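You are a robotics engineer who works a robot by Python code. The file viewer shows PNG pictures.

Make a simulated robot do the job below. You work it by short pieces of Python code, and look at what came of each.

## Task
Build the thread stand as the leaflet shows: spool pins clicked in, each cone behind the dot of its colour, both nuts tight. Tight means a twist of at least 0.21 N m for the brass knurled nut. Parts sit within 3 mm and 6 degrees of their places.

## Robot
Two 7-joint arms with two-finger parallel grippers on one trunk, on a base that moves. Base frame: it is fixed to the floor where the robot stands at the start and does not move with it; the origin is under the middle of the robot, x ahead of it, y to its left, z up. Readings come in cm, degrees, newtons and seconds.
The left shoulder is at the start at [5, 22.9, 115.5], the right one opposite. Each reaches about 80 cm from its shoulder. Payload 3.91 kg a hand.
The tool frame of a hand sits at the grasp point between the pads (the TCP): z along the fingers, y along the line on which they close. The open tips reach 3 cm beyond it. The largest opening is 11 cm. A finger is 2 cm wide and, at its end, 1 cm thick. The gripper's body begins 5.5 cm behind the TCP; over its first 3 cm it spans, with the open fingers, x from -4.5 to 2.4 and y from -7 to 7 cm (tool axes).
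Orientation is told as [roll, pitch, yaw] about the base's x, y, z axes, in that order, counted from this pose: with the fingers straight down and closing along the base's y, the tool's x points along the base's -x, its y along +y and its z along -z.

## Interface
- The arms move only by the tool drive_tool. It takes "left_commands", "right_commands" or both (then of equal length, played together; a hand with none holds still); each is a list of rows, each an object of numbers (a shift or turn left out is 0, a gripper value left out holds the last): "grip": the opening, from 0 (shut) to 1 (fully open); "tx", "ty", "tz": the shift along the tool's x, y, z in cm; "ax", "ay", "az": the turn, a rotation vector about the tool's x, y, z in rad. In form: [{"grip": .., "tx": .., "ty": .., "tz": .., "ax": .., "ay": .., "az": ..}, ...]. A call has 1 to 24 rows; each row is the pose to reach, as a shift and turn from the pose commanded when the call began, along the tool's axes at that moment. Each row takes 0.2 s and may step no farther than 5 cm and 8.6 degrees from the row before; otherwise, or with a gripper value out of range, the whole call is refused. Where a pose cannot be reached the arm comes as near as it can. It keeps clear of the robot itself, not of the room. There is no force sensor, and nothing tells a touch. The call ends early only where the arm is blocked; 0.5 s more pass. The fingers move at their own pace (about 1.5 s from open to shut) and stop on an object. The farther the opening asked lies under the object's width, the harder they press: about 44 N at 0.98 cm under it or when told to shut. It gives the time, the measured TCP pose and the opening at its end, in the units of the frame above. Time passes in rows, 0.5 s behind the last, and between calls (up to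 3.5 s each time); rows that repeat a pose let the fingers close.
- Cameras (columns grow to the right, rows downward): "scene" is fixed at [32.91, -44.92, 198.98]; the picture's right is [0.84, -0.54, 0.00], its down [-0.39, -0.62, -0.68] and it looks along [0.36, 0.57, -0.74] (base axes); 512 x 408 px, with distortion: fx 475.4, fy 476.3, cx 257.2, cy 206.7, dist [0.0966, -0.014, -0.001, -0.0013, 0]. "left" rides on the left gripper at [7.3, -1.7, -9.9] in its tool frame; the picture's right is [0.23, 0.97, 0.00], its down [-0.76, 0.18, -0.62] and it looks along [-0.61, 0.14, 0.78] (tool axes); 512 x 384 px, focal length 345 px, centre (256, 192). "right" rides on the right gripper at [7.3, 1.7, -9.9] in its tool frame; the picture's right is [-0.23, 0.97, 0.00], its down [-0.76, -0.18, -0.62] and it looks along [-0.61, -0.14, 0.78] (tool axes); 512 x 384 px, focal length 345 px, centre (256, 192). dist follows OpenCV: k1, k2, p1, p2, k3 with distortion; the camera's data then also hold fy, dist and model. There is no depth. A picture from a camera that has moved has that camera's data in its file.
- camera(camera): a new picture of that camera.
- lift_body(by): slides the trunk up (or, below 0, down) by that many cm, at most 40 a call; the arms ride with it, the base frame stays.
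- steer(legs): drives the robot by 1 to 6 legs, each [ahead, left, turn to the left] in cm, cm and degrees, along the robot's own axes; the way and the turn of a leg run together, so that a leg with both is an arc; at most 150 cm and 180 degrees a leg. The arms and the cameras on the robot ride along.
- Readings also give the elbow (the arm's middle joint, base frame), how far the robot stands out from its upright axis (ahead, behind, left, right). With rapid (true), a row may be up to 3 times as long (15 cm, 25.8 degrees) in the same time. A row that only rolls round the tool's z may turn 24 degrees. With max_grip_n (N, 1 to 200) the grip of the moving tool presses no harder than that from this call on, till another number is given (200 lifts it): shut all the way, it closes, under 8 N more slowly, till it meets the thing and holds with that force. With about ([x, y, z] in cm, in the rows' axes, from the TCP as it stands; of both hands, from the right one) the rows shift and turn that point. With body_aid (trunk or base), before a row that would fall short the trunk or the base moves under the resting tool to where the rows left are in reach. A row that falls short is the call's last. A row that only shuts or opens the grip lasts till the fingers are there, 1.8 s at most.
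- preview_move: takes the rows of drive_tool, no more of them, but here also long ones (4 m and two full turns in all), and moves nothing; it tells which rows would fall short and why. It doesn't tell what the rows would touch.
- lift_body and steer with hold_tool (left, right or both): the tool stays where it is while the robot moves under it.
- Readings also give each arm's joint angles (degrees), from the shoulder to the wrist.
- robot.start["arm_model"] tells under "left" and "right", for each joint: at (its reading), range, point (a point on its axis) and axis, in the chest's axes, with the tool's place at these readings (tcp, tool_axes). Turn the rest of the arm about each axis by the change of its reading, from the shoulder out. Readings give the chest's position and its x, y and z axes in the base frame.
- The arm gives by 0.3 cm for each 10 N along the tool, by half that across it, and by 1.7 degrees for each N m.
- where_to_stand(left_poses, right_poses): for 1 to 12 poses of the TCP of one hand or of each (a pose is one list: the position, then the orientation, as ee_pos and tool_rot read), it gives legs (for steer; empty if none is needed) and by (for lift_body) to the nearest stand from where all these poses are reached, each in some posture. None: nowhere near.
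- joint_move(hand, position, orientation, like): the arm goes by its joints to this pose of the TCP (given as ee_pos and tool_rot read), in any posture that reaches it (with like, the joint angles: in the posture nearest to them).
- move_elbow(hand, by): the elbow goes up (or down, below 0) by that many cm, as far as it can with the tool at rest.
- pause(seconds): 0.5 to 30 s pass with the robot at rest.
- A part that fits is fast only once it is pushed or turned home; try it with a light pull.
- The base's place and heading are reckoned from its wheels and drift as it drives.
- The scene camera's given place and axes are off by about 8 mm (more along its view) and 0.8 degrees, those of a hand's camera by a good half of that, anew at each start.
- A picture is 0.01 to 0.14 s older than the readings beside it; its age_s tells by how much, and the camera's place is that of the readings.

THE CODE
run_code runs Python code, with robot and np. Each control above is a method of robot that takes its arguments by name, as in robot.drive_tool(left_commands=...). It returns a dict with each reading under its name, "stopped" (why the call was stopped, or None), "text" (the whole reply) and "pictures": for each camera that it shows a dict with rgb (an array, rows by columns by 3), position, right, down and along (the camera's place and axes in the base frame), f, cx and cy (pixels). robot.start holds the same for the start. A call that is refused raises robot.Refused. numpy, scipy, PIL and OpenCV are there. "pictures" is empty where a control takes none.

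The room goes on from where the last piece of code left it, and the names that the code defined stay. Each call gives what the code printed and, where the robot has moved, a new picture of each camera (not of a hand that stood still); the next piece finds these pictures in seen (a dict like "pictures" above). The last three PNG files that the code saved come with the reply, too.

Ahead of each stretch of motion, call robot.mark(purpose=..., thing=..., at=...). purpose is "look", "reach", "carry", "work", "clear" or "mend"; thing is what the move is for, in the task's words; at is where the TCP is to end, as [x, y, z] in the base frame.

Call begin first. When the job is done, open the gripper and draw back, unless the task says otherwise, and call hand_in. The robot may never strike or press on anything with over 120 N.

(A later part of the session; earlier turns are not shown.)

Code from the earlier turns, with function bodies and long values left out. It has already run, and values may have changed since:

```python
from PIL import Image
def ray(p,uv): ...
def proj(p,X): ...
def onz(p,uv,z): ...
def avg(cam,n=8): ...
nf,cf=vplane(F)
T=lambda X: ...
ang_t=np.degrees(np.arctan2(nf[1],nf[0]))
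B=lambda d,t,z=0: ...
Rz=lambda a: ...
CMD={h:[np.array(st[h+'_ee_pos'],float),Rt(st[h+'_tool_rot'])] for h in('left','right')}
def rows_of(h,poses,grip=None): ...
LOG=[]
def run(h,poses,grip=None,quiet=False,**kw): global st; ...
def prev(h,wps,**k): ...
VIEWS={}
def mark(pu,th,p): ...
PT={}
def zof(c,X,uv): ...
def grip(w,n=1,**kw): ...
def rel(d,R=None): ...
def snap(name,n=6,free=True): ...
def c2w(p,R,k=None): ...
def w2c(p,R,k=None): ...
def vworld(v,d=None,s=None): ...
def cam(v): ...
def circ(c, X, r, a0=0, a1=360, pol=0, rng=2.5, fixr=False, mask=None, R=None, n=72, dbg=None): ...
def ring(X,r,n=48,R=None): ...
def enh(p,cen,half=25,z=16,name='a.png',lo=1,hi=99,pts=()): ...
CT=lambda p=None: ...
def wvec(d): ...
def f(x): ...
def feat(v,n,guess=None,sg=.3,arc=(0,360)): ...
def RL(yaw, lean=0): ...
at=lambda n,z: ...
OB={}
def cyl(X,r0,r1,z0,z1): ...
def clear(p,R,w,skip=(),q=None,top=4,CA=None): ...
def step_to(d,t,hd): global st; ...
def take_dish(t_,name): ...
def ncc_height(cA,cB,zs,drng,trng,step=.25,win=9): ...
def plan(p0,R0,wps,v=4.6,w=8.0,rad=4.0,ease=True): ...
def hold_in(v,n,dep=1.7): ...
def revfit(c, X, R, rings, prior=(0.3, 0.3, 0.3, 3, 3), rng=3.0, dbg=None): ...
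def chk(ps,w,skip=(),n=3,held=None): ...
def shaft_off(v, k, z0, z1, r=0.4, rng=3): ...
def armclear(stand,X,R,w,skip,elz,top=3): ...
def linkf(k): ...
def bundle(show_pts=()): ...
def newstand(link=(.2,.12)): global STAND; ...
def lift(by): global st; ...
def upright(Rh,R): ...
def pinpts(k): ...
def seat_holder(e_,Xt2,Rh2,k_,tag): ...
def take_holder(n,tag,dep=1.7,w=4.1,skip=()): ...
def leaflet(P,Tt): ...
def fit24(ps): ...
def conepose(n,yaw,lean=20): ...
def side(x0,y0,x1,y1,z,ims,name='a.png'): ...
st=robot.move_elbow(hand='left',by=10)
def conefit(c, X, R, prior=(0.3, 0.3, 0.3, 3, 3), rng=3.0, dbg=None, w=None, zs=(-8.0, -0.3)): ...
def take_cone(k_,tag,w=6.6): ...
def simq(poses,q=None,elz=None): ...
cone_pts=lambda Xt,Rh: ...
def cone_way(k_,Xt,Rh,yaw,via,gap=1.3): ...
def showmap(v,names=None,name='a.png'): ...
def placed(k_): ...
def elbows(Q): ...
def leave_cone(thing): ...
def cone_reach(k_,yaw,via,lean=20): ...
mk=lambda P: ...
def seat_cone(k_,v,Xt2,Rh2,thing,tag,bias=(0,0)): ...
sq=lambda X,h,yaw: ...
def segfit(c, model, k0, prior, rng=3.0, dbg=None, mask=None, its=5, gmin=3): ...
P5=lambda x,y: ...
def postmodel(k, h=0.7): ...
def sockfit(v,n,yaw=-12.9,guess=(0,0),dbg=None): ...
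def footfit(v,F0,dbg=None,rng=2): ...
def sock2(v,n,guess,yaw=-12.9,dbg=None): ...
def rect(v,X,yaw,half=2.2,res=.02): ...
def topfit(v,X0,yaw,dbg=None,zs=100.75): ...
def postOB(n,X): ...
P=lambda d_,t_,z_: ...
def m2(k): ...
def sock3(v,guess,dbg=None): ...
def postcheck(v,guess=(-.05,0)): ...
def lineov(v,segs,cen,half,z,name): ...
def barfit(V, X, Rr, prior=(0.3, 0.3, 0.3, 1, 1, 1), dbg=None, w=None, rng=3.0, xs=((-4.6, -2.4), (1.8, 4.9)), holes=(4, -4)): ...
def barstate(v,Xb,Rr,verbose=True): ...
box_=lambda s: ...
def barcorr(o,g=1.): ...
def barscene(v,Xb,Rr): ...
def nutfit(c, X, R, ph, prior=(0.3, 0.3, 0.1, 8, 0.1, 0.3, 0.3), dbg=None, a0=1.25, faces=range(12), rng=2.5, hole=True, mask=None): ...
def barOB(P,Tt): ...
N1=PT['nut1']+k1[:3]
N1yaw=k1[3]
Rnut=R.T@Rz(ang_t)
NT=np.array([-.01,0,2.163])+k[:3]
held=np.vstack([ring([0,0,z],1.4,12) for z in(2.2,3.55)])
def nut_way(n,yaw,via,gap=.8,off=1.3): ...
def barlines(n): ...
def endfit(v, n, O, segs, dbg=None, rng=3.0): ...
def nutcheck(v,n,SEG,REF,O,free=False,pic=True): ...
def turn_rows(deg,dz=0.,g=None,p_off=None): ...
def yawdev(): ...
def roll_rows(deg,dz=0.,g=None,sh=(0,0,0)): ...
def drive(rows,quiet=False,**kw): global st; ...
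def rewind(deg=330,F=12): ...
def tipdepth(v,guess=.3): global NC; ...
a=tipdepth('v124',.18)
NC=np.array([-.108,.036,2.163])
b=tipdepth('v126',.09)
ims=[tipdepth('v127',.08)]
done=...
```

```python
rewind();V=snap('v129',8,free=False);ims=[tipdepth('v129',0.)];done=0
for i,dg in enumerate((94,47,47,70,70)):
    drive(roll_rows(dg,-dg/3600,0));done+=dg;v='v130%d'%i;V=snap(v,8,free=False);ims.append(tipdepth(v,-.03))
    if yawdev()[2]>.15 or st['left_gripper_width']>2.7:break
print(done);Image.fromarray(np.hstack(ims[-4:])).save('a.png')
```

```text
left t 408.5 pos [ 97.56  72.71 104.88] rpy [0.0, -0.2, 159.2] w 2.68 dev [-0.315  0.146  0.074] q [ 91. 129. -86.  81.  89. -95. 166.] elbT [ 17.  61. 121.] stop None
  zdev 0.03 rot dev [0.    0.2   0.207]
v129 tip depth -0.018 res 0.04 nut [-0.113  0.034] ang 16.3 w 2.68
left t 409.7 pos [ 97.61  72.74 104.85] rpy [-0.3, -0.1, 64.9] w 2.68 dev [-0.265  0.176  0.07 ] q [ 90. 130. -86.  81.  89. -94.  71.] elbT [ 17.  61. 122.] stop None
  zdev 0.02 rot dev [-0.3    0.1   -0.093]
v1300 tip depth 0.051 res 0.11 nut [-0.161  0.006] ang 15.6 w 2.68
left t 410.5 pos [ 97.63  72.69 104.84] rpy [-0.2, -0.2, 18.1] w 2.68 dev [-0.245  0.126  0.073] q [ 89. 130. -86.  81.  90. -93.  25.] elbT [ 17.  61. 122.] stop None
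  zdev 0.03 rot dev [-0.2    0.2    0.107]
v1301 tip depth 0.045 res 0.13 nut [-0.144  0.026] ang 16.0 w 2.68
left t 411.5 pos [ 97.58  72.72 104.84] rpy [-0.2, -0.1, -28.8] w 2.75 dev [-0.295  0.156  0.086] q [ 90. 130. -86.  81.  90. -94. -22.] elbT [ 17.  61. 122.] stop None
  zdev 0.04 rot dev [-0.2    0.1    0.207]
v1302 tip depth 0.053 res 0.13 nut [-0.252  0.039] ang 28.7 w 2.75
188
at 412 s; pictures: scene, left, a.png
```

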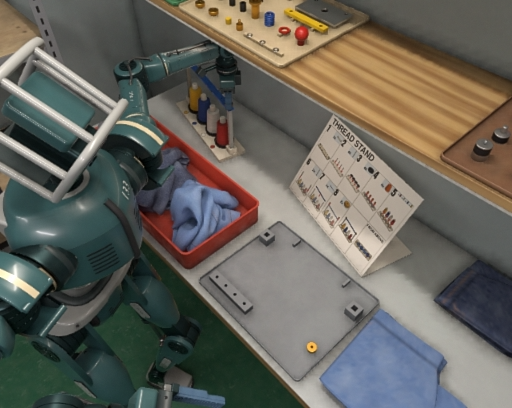

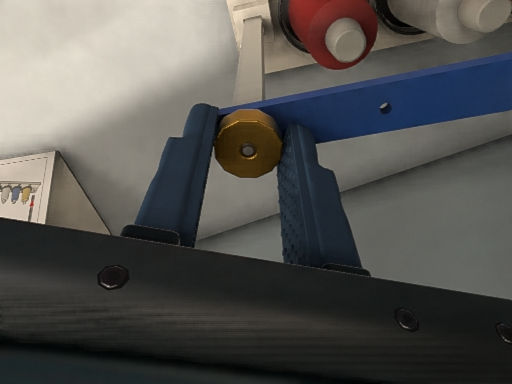

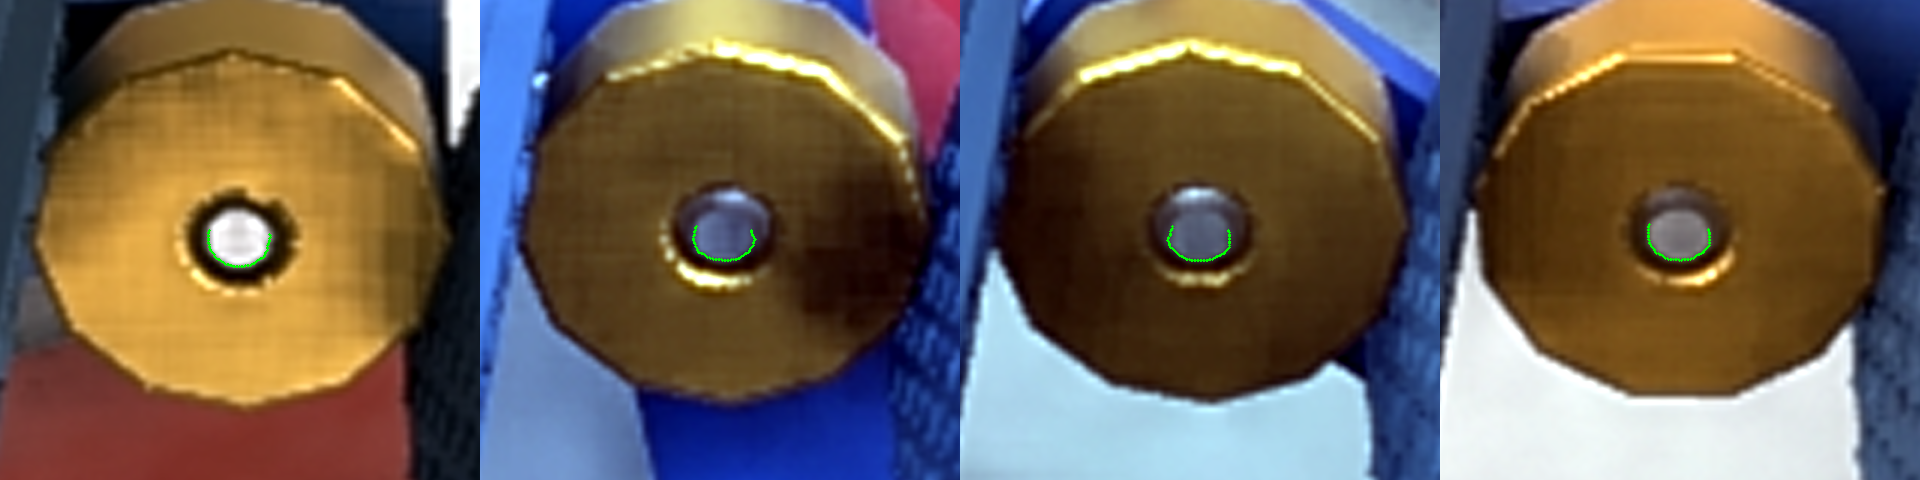

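```python
def nutang(v,ph):
    global NC
    V=VIEWS[v];best=None
    for p0 in(ph,ph+10,ph-10):
        k,e=nutfit(CT(V),NC,Rnut,p0,prior=(.3,.3,.01,20,.05,.01,.01),a0=1.32,rng=3,faces=[0,1,2,3,6,7,8,9])
        if best is None or e<best[1]:best=(k,e)
    return best[0][3]%30,best[1]
ph=28.7;ims=[]
for i in range(3):
    drive([dict(grip=0.)]*(i==0)+roll_rows(12,0,0),max_grip_n=20);v='v131%d'%i;V=snap(v,8,free=False);a_,e=nutang(v,ph);print('  nut angle in the fingers %.1f'%a_,e,'twist ~%.2f Nm'%((yawdev()[2]+.19)/1.7))
    ims.append(enh(V,(248,148),half=40,z=6,name=None));slip=(a_-ph+3)%30-3;ph=a_
    if yawdev()[2]>.45 or slip>5:break
Image.fromarray(np.hstack(ims)).save('a.png')
```

```text
left t 412.4 pos [ 97.59  72.72 104.84] rpy [-0.2, -0.1, -40.9] w 2.68 dev [-0.285  0.156  0.086] q [ 90. 130. -86.  81.  90. -94. -34.] elbT [ 17.  61. 122.] stop None
  zdev 0.04 rot dev [-0.2    0.1    0.107]
  nut angle in the fingers 8.3 0.22 twist ~0.17 Nm
at 412 s; pictures: scene, left, a.png
```

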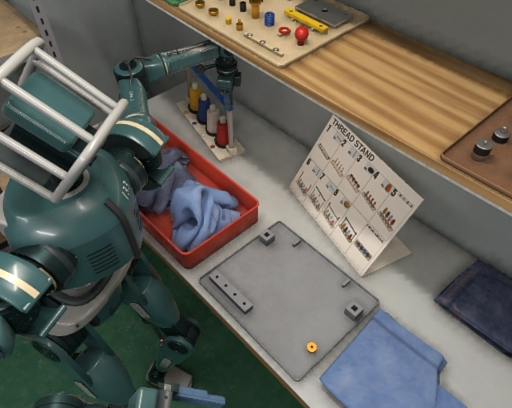

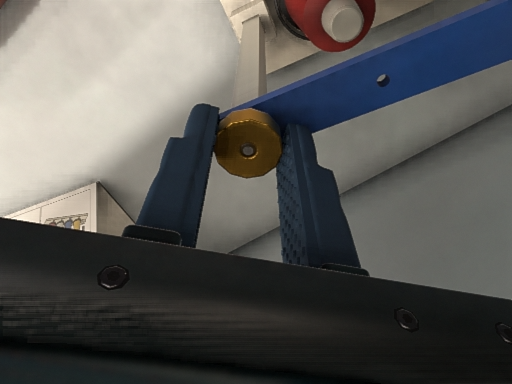

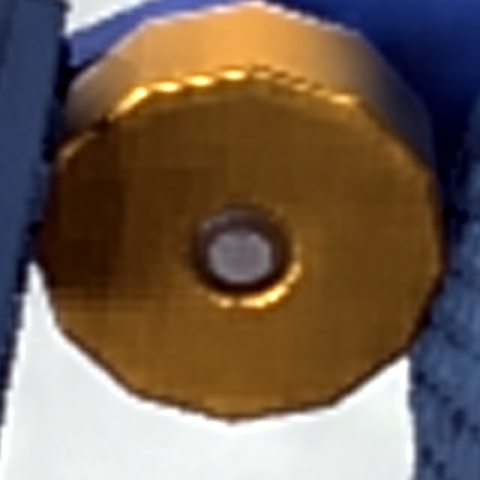

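```python
ph=8.3;ims=[]
for i in range(3):
    drive(roll_rows(9,0,0));v='v132%d'%i;V=snap(v,8,free=False);a_,e=nutang(v,ph+3);print('  nut angle in the fingers %.1f'%a_,e,'twist ~%.2f Nm'%((yawdev()[2]+.19)/1.7))
    ims.append(enh(V,(248,148),half=40,z=6,name=None));ph=a_
    if yawdev()[2]>.45 or 20<a_<30:break
Image.fromarray(np.hstack(ims)).save('a.png')
```

```text
left t 413.0 pos [ 97.59  72.74 104.84] rpy [-0.2, -0.1, -49.4] w 2.69 dev [-0.285  0.176  0.086] q [ 89. 130. -86.  81.  90. -94. -43.] elbT [ 17.  61. 122.] stop None
  zdev 0.04 rot dev [-0.199  0.101  0.607]
  nut angle in the fingers 14.5 0.3 twist ~0.47 Nm
at 413 s; pictures: scene, left, a.png
```

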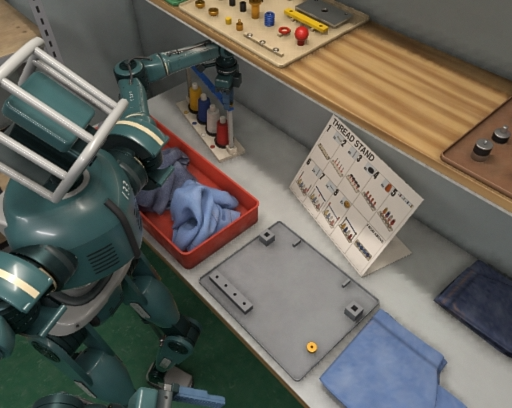

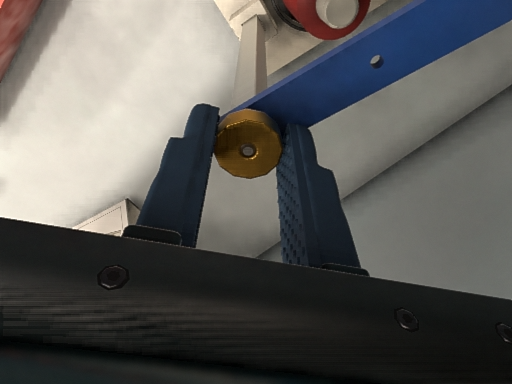

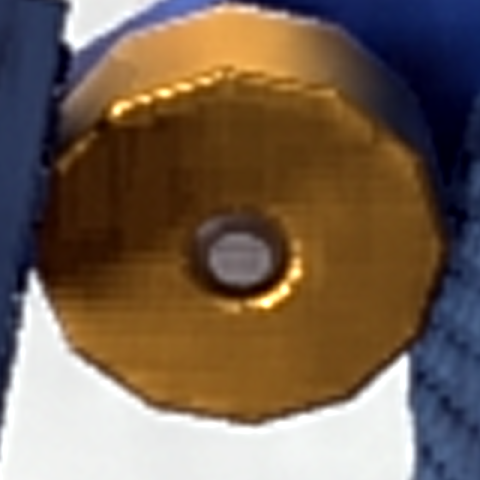

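```python
y0=yawdev()[2];mark('clear','brass nut',CMD['left'][0]+[0,0,2.])
drive([dict(grip=4./11)],max_grip_n=20);print('spring back %.2f deg -> %.2f Nm'%(y0-yawdev()[2],(y0-yawdev()[2])/1.7))
V=snap('v133',10,free=False);showmap('v133',['0sock','studR','0dr','0dw','0db'])
```

```text
left t 413.5 pos [ 97.59  72.74 104.84] rpy [-0.3, 0.0, -50.0] w 3.95 dev [-0.285  0.176  0.086] q [ 89. 130. -86.  81.  90. -94. -44.] elbT [ 17.  61. 122.] stop None
  zdev 0.04 rot dev [-0.3    0.     0.007]
spring back 0.60 deg -> 0.35 Nm
0sock [253.4  28.8]
studR [247.  152.6]
at 414 s; pictures: scene, left, a.png
```

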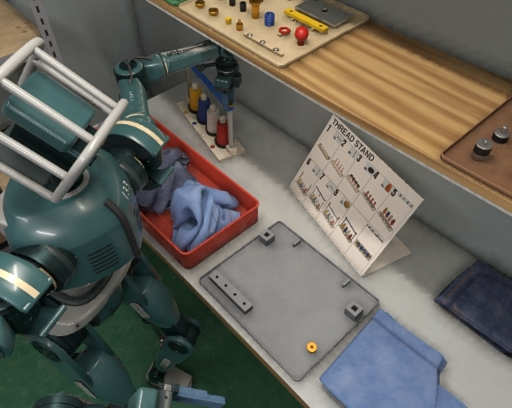

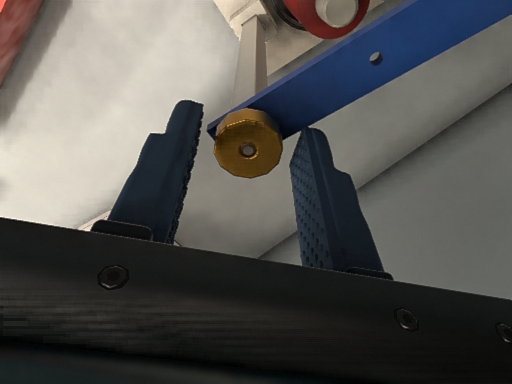

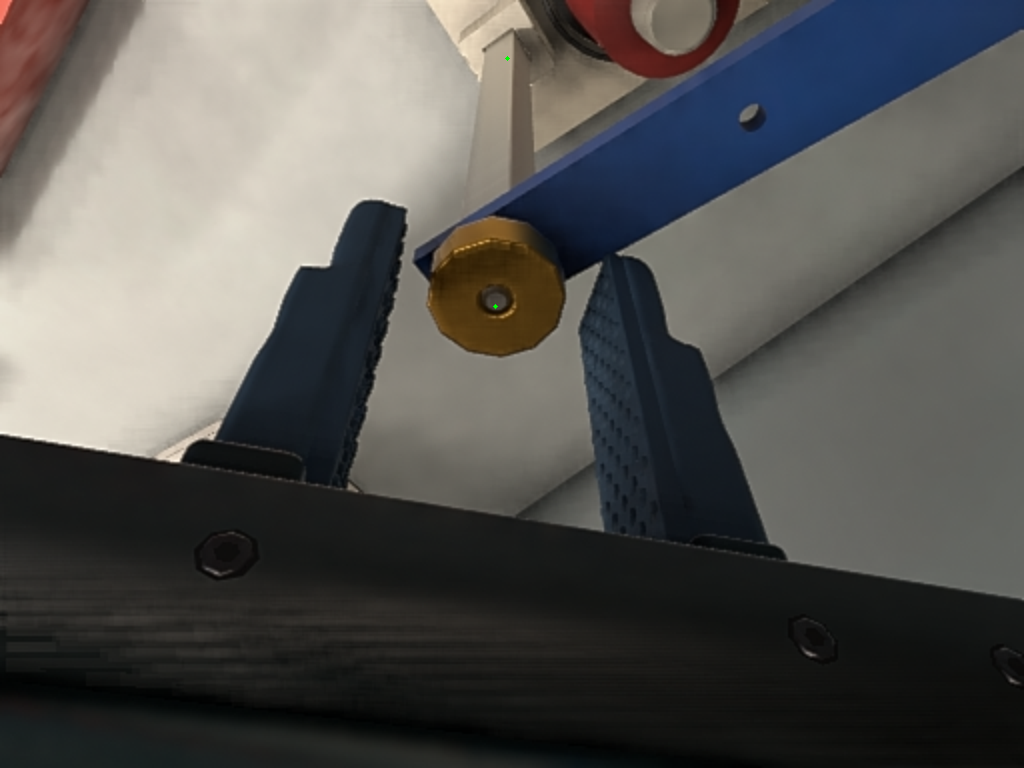

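```python
OB['nutR']=cyl(PT['studR'],1.4,1.4,101.4,102.87)
p,R=c2w(*CMD['left']);y_now=np.degrees(np.arctan2(-R[1,0],-R[0,0]))-ang_t;Rn=RL(N1yaw,0);hov=N1+[0,0,5.0];print(y_now)
up=[w2c(p+[0,0,z],R) for z in(.7,1.7)]
wp=[w2c(p+B(-3.5,-3.5,2.)-B(0,0),RL(y_now+3,0)),w2c(B(33,30,103),RL(-32,0)),w2c(B(19,2,96),RL(-2,0)),w2c(hov+B(.6,2.5,3.6)-B(0,0),Rn),(*w2c(hov,Rn),.7)]
ps=fit24(up+plan(*up[-1],wp,v=4.95,w=8.5,rad=3));Q=chk(ps,4.,n=4);print(np.array(elbows(Q[::3])).tolist(),[round(q[6]) for q in Q]);print(robot.preview_move(left_commands=rows_of('left',ps[1::2]+[w2c(hov-[0,0,3.],Rn)]))['text'])
```

```text
-60.00000000000006
22 rows; end q [ 75.  13. -94.  56.  82. -76. 124.] maxj4 129 min room [((0.6, 'fing', 'nutR'), 0), ((0.7, 'fing', 'nutR'), 2), ((0.8, 'fing', 'nutR'), 1), ((2.0, 'fing', 'nut1'), 21)]
[[17.0, 61.0, 122.0], [15.0, 62.0, 122.0], [19.0, 60.0, 122.0], [27.0, 52.0, 122.0], [33.0, 38.0, 121.0], [31.0, 23.0, 118.0], [22.0, 11.0, 115.0], [19.0, 9.0, 114.0]] [-43, -43, -37, -24, -10, 5, 20, 35, 50, 64, 78, 91, 102, 111, 119, 124, 127, 129, 130, 127, 125, 124]
every row is in reach
at 414 s; pictures: scene
```

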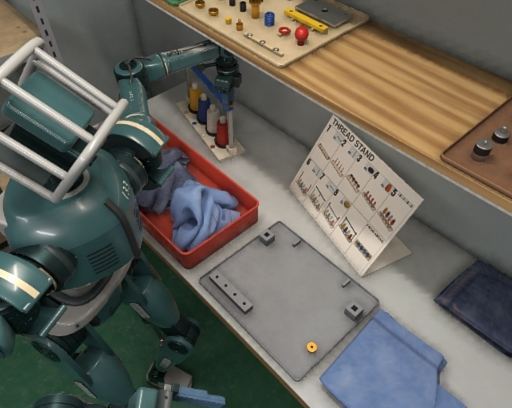

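```python
up=[w2c(p+[0,0,z],R) for z in(.8,1.9,2.4)]
wp[0]=w2c(p+B(-4,-1.5,2.3)-B(0,0),RL(y_now+3,0))
ps=fit24(up+plan(*up[-1],wp,v=4.95,w=8.5,rad=3));chk(ps,4.,n=3)
mark('reach','brass nut',w2c(N1+[0,0,2.1],Rn)[0]);run('left',ps,4.)
V=snap('v134',8);c=cam('v134');dbg=[];k,e=nutfit(c,N1,Rz(ang_t),N1yaw,prior=(.3,.3,.01,8,.05,.01,.01),a0=1.31,dbg=dbg,rng=4);print(k,e)
enh(V,tuple(proj(c,N1)),half=50,z=8,pts=dbg)
```

```text
24 rows; end q [ 75.  13. -94.  56.  82. -76. 124.] maxj4 129 min room [((0.6, 'fing', 'nutR'), 0), ((0.9, 'fing', 'nutR'), 1), ((1.2, 'fing', 'nutR'), 3)]
left t 418.8 pos [75.88 -5.12 86.73] rpy [0.2, -0.1, 25.0] w 3.95 dev [ 0.02   0.165 -0.046] q [ 75.  13. -95.  57.  82. -75. 125.] elbT [ 19.   9. 114.] stop None
[ 0.077  0.13   0.    14.88   1.312  0.    -0.   ] 0.21
at 419 s; pictures: scene, left, a.png
```

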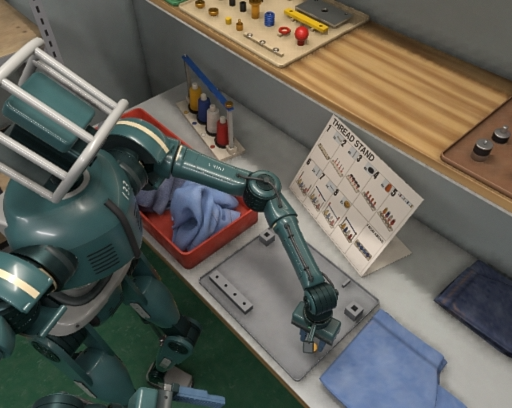

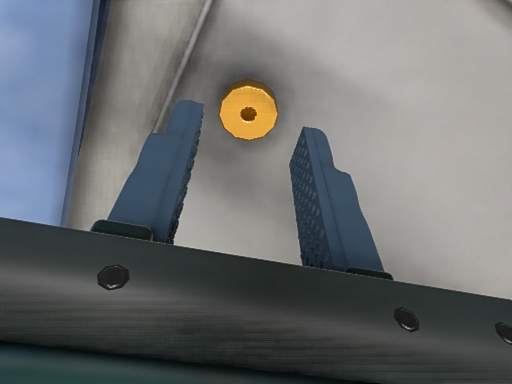

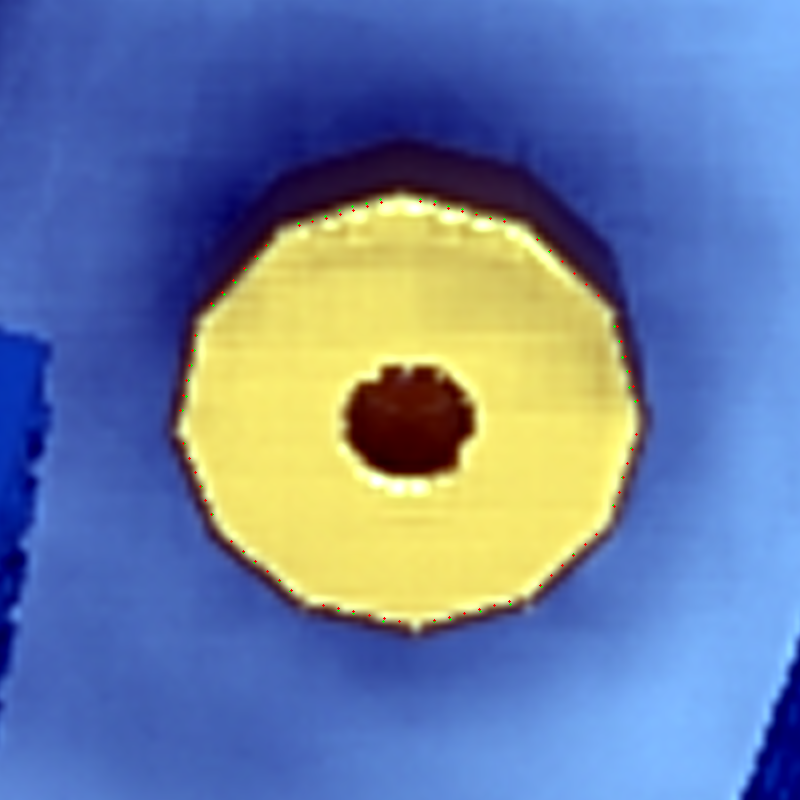

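```python
p,R=vworld('v134');Xn=N1+k[:3];dW=Xn+[0,0,2.1]-p;print(dW);d=wvec([dW[0],dW[1],0])
ps=[rel(d+[0,0,dW[2]*f]) for f in(.3,.7,.93,1)]
run('left',ps,[3.9,3.7,3.6,3.6],quiet=True);grip(0,max_grip_n=12)
V=snap('v135',8,free=False);p,R=vworld('v135');dbg=[];OB.pop('nut1');Rnut=R.T@Rz(ang_t);NT=np.array([0,0,p[2]-81.74])
k,e=nutfit(CT(V),NT,Rnut,14.9,prior=(.3,.3,.01,8,.05,.01,.01),a0=1.31,dbg=dbg,rng=4,faces=[11,0,1,10,5,6,7,4]);NT=NT+k[:3];NB=NT+[0,0,1.39];print(NT,k,e)
enh(V,(245,150),half=60,z=7,pts=dbg)
p,R=c2w(*CMD['left'])
wp=[w2c(p+B(.3,.8,4)-B(0,0),R),w2c(B(21,6,97),RL(28,0)),w2c(B(33,32,103.5),RL(76,0)),w2c(B(39.5,55,105.5),RL(128,0))]
ps=plan(*CMD['left'],wp,v=4.9,w=8.4,rad=3.5);Q=chk(ps,2.7,held=held,n=4);print([round(q[6]) for q in Q]);prev('left',wp)
for tt in(62,70,80,86):print(tt,clear(B(39.5,tt,105.5),RL(128,0),2.7,['floor'],None,2))
```

```text
[ 0.063 -0.003 -2.979]
left t 420.8 pos [75.92 -5.3  83.9 ] rpy [0.1, -0.1, 25.0] w 2.65 dev [-0.003 -0.012  0.103] q [ 73.  12. -97.  52.  83. -72. 123.] elbT [ 18.   9. 112.] stop None
[-0.     0.002  2.124] [-0.     0.002 -0.    15.354  1.32   0.    -0.   ] 0.2
21 rows; end q [ 88. 141. -85.  97.  92. -94. 149.] maxj4 130 min room [((2.9, 'fing', 'nutR'), 19), ((2.9, 'fing', 'nutR'), 20), ((3.3, 'fing', 'nutR'), 18), ((4.1, 'fore', 'strip'), 17)]
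[125, 131, 137, 141, 144, 145, 145, 148, 149, 149, 148, 146, 144, 145, 145, 146, 147, 147, 148, 149, 149]
22 rows
every row is in reach
62 [(4.5, 'wrist', 'strip'), (4.9, 'fing', 'topbar')]
70 [(4.5, 'wrist', 'strip'), (5.7, 'wrist', 'shelf')]
80 [(4.5, 'wrist', 'strip'), (5.7, 'wrist', 'shelf')]
86 [(4.5, 'wrist', 'strip'), (5.7, 'wrist', 'shelf')]
at 421 s; pictures: scene, left, a.png
```

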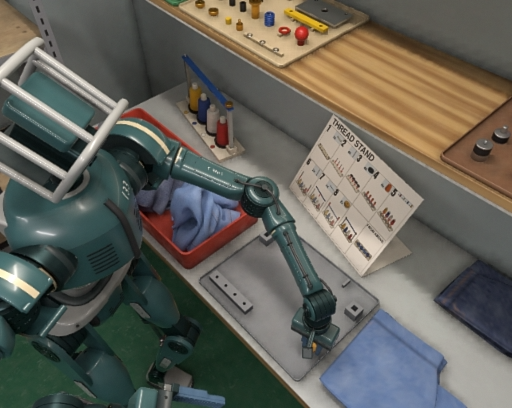

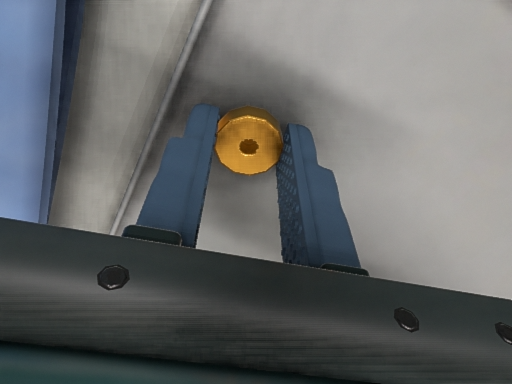

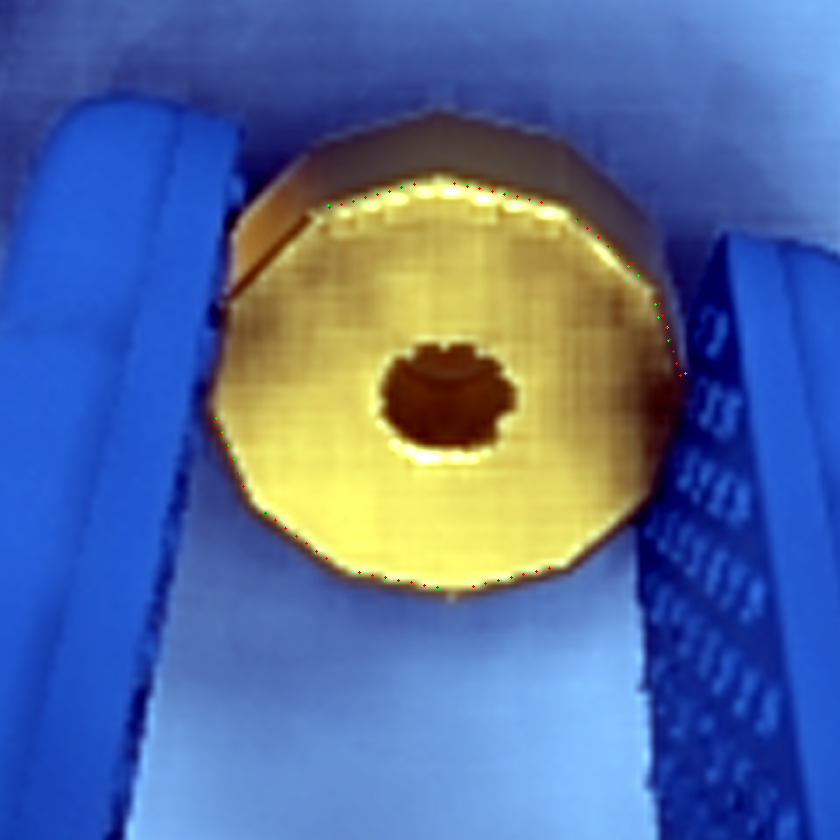

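```python
wp=[w2c(p+B(.3,.8,4)-B(0,0),R),w2c(B(21,6,97),RL(28,0)),w2c(B(33,31,103.5),RL(76,0)),w2c(B(39,51,105.5),RL(122,0))]
ps=plan(*CMD['left'],wp,v=4.9,w=8.4,rad=3.5);Q=chk(ps,2.7,held=held,n=2)
mark('carry','brass nut',at('studL',105.4));run('left',ps,0)
step_to(-21.3,59.5,-65)
V=snap('v136',8);showmap('v136',['0dr','0dw','0db','0dy','0sock','0sockL','studL'])
```

```text
20 rows; end q [ 89. 139. -85. 103.  92. -94. 150.] maxj4 129 min room [((3.8, 'fore', 'strip'), 18), ((3.8, 'fore', 'strip'), 19)]
left t 425.3 pos [ 91.15  67.87 105.37] rpy [0.0, -0.2, 132.0] w 2.65 dev [-0.321 -0.038 -0.102] q [ 89. 140. -85. 103.  92. -94. 150.] elbT [ 12.  63. 123.] stop None
base [-21.48   59.194   0.   ] -65.27193286445073 None
left t 427.6 pos [ 85.61  97.87 105.58] rpy [0.0, 0.1, 131.9] w 2.65 dev [0. 0. 0.] q [ 89. 140. -85. 103.  92. -94. 150.] elbT [ 12.  94. 122.] stop None
at 428 s; pictures: scene, right, left, a.png
```

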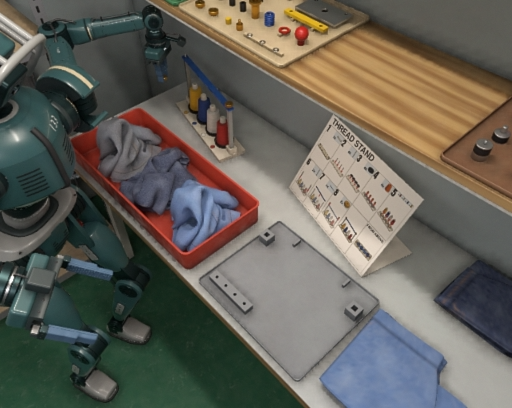

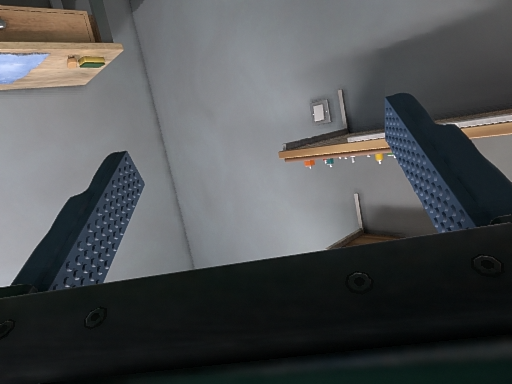

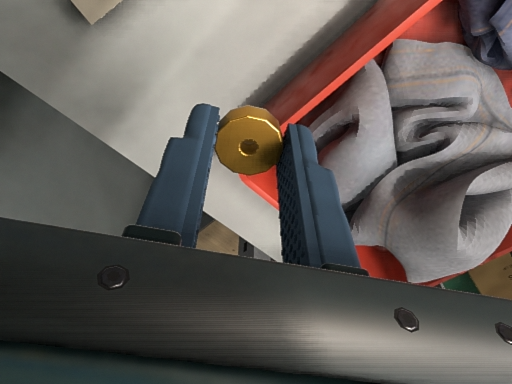

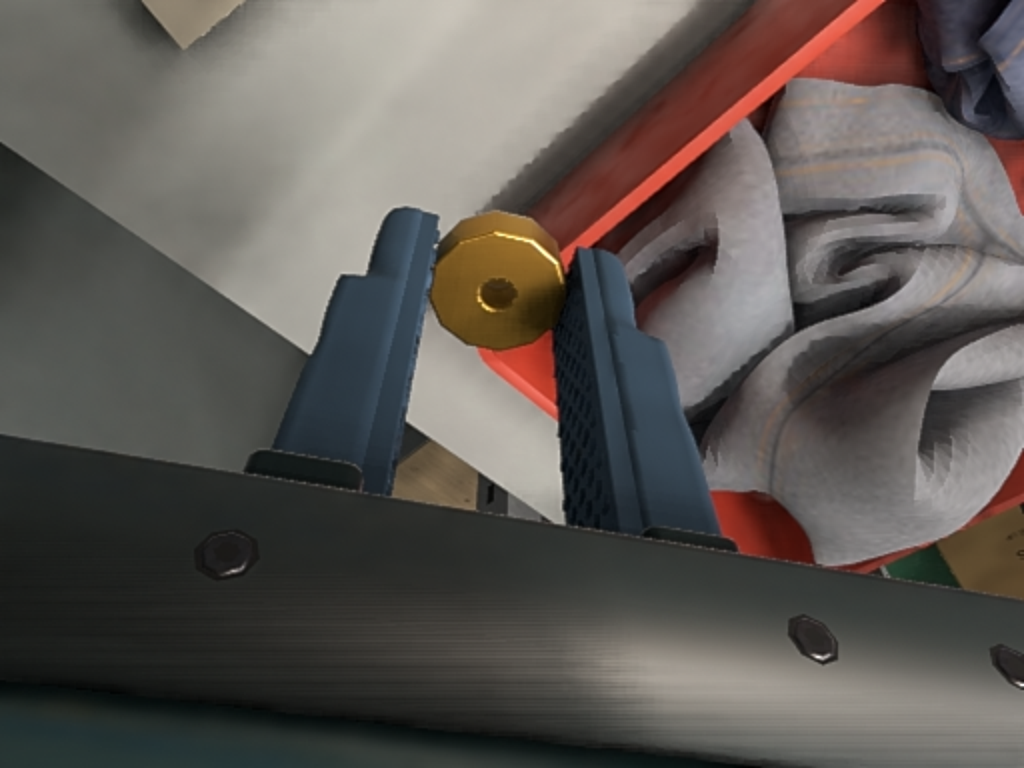

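```python
RP=[r['pictures']['right'] for r in LOG if r.get('pictures') and 'right' in r['pictures']]
print([T(np.array(p_['position'])).round(0).tolist() for p_ in RP])
Ra=avg('right',10);Rb_=RP[-2]
a=enh(Ra,(330,130),half=60,z=7,name=None);b=enh(Rb_,(420,115),half=60,z=7,name=None);Image.fromarray(np.hstack([a,b])).save('a.png')
```

```text
[]
Traceback (most recent call last):
  File "code238", line 3, in <module>
    Ra=avg('right',10);Rb_=RP[-2]
                           ~~^^^^
IndexError: list index out of range
at 428 s; pictures: none, as the robot has not moved
```

```python
Ra=avg('right',10);print(T(np.array(Ra['position'])),Ra['along'],Ra['down'])
enh(Ra,(330,130),half=60,z=8,name='a.png')
```

```text
[-38.348   9.465 126.95 ] [ 0.751 -0.639  0.167] [-0.256 -0.05   0.965]
at 428 s; pictures: a.png
```

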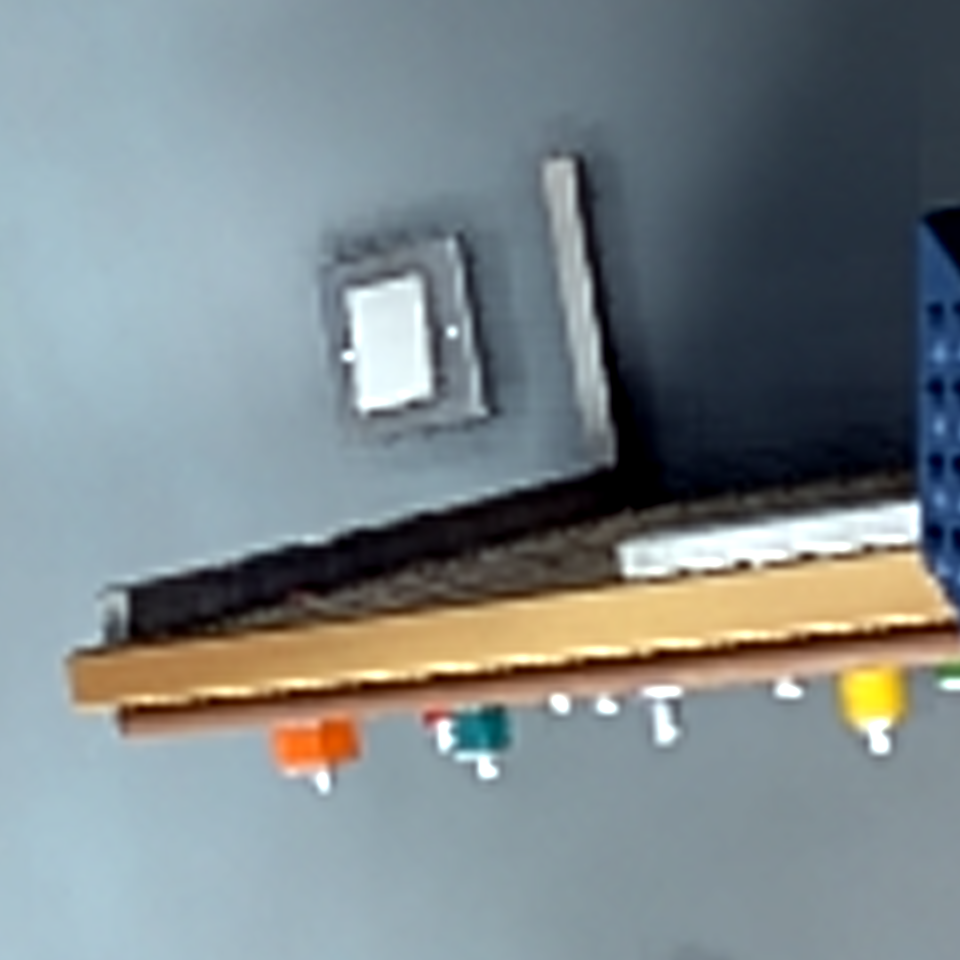

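```python
o_,d_=ray(Ra,(278.5,151.9));s=(33.5-T(o_)[0])/(d_@nf);print('shelf right corner',T(o_+s*d_),'px size',s/345)
Rt_=RL(166,0);tgt=PT['studL']+[0,0,.6+NB[2]]-1.4*Rt_[:,0]
wp=[w2c(B(46,85.5,106.9),RL(148,0)),(*w2c(tgt,Rt_),.7)]
ps=plan(*CMD['left'],wp,v=3.5,w=7,rad=3);Q=chk(ps,2.7,held=held,n=3);print([round(q[6]) for q in Q],T(tgt));prev('left',wp)
run('left',ps,0)
V=snap('v137',10);c=cam('v137');p,R=vworld('v137')
enh(V,(256,110),half=100,z=5,pts=[proj(c,np.vstack(barlines('studL'))),proj(c,ring(PT['studL'],.2,12)),proj(c,PT['0dy'])])
```

```text
shelf right corner [ 33.5   -64.111 133.837] px size 0.29874809360570187
10 rows; end q [ 83. 115. -79.  48.  89. -95. 164.] maxj4 100 min room [((0.6, 'held', 'pL_t'), 8), ((0.6, 'held', 'pL_t'), 9), ((0.9, 'held', 'pL_t'), 7)]
[152, 155, 159, 162, 164, 165, 165, 165, 164, 164] [ 52.747  89.533 106.964]
9 rows
every row is in reach
left t 429.9 pos [ 98.23 108.41 106.8 ] rpy [-0.3, -0.1, 175.9] w 2.65 dev [ 0.065  0.117 -0.167] q [ 82. 115. -80.  48.  90. -94. 164.] elbT [ 23.  86. 123.] stop None
at 430 s; pictures: scene, left, a.png
```

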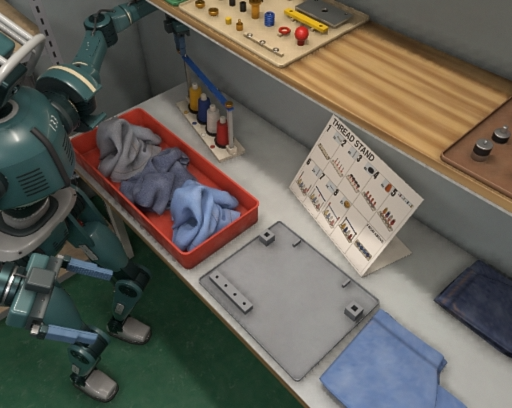

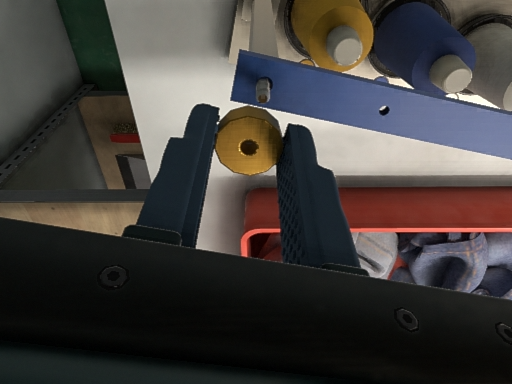

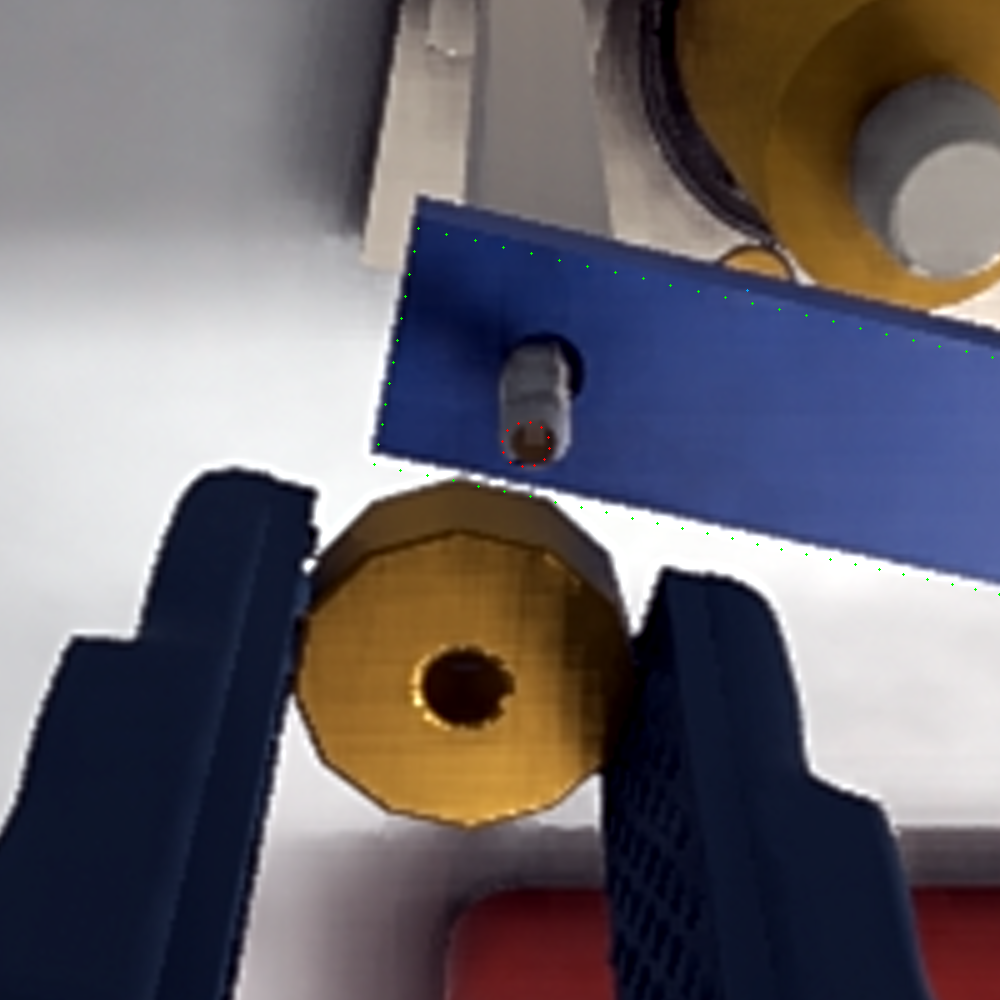

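```python
dbg=[];tip,r,e,m=circ(c,onz(c,(156+531/5,10+442/5),102.85),.2,pol=1,rng=1.8,dbg=dbg);print('tip',T(tip)-T(PT['studL']),r,e)
SEG=[((1.2,-.9,0),(1.2,.1,0)),((.9,-1.1,-.6),(-5,-1.1,-.6)),((-5,1.1,0),(-8,1.1,0))]
O1,r_=endfit('v137','studL',at('studL',101.45),SEG,dbg,rng=4);print(T(O1)-T(PT['studL']),r_);REF=tip-O1
go_=tip-(p+R@NB);print('to go',R.T@go_,'axis',R[:,2]);enh(V,(256,110),half=100,z=5,pts=dbg,name='b.png')
assert abs(r-.2)<.03 and e<.3 and go_[2]<-.3
d=wvec([go_[0],go_[1],0]);h=-go_[2]-.25
run('left',[rel(d*f-[0,0,z]) for f,z in((.45,0),(.88,h*.5),(1,h))],0)
g=nutcheck('v138','studL',SEG,REF,O1)
```

```text
tip [ 0.016 -0.068  0.   ] 0.1897848094575104 0.09101463575695637
[ 0.091  0.025 -1.4  ] [0.01, -0.07, 0.17]
to go [1.328 0.272 0.442] axis [-0.001  0.004 -1.   ]
left t 431.0 pos [ 99.44 108.05 106.63] rpy [-0.4, -0.1, 175.7] w 2.65 dev [-0.029  0.123 -0.142] q [ 82. 112. -79.  43.  90. -94. 163.] elbT [ 24.  85. 123.] stop None
to go [-0.03   0.036  0.286] [-0.01, -0.03, 0.03] zdev -0.14245114295520978
at 431 s; pictures: scene, left, b.png, a.png
```

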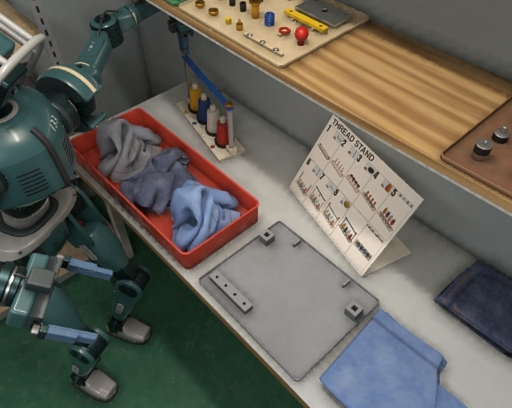

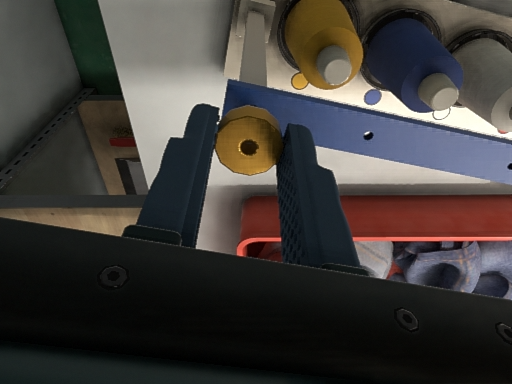

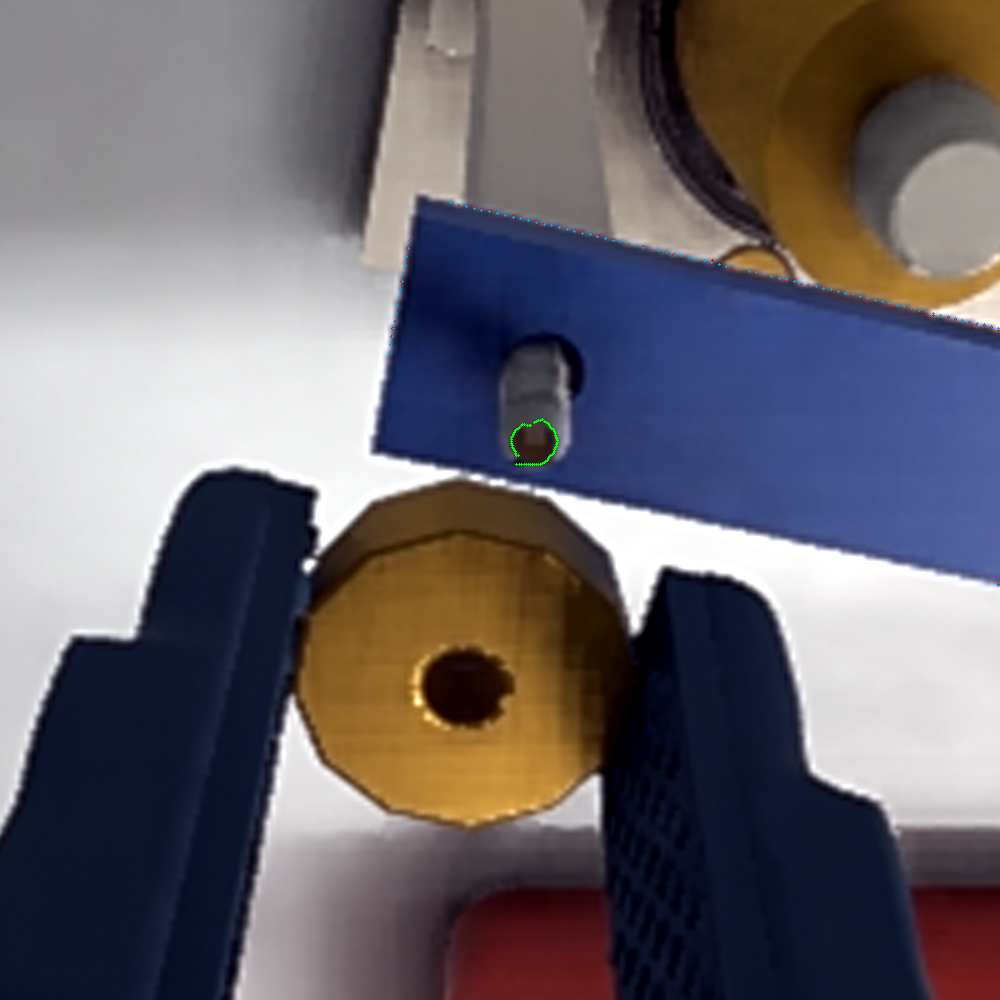

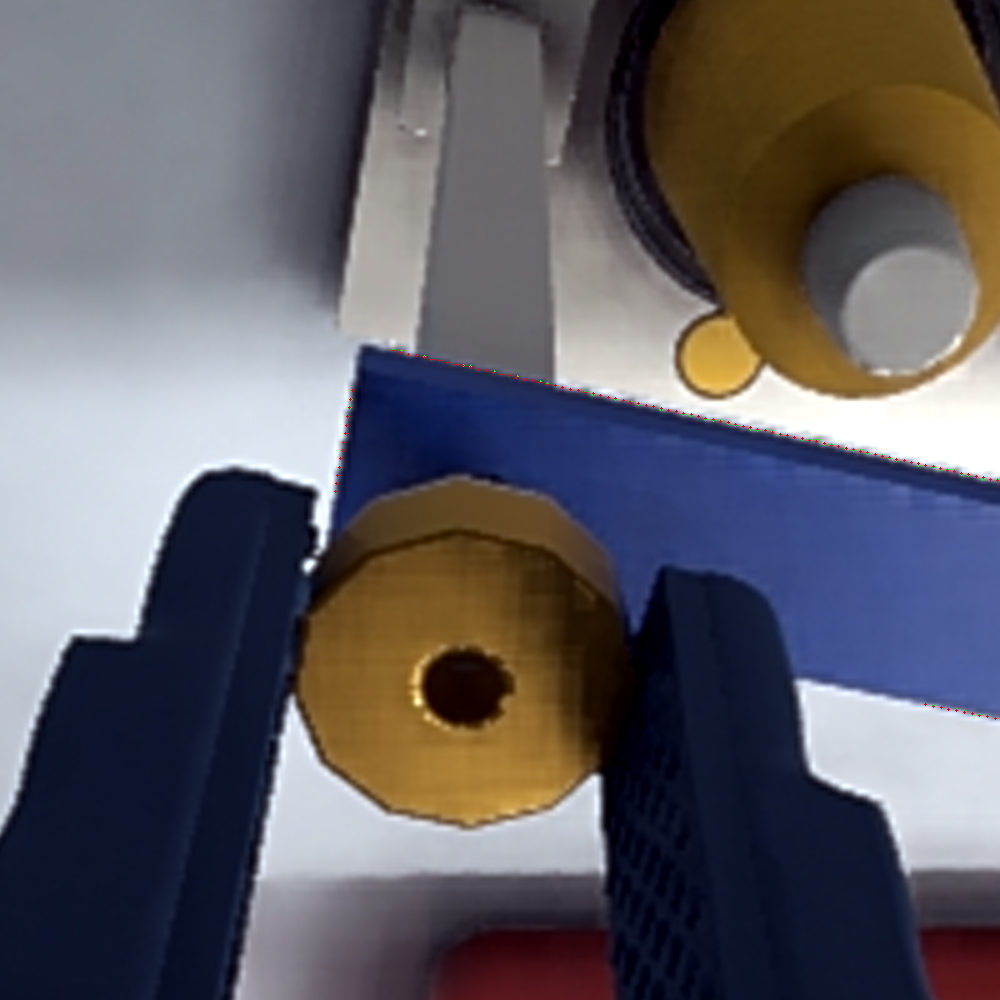

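```python
feat('v138','0db',guess=(372.5,97));feat('v138','0dy',guess=(299.7,80.7),arc=(70,250));bundle()
c=cam('v138');O2,r_=endfit('v138','studL',O1+[0,0,0],SEG,rng=6);print('left stud vs socket',T(O2+REF)-T(PT['studL']))
for k_ in 'yb':
    a,r1,e1,_=circ(c,at('0h'+k_,93.06),.9,rng=6);print(k_,'top',T(a)-T(at('0h'+k_,93.06)),round(r1,3),round(e1,2))
O1=O2;p,R=vworld('v138');g=O2+REF-(p+R@NB);print(R.T@g)
d=wvec([g[0],g[1],0])*.7
run('left',[rel(d-[0,0,z]) for z in(.2,.55,1.,1.35,1.52)],0)
g=nutcheck('v139','studL',SEG,REF,O1)
```

```text
0db T [45.981 76.771 81.537] r 0.920 res 0.09 n 67
0dy T [47.783 84.572 81.541] r 0.950 res 0.06 n 70
chi2 321 nobs 238 m [-0.152  0.323  0.166  0.132 -0.375 -0.45 ] big [('v58', 'topy', array([2.6, 0.9]))]
stand [-0.123  0.468 -0.006  0.28 ] G [0. 0. 0. 0. 0. 0.]
left stud vs socket [ 0.028 -0.029  0.   ]
y top [ 0.086 -0.117  0.   ] 0.954 0.39
b top [-0.046 -0.115  0.   ] 0.862 0.24
[-0.025  0.035  0.277]
left t 432.1 pos [ 99.35 108.09 105.35] rpy [-0.3, 0.0, 175.7] w 2.67 dev [-0.1    0.185  0.098] q [ 83. 112. -83.  44.  91. -92. 163.] elbT [ 24.  86. 123.] stop None
to go [-0.016  0.021 -1.007] [-0.03, -0.05, 0.18] zdev 0.09754885704478511
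at 432 s; pictures: scene, left, a.png
```

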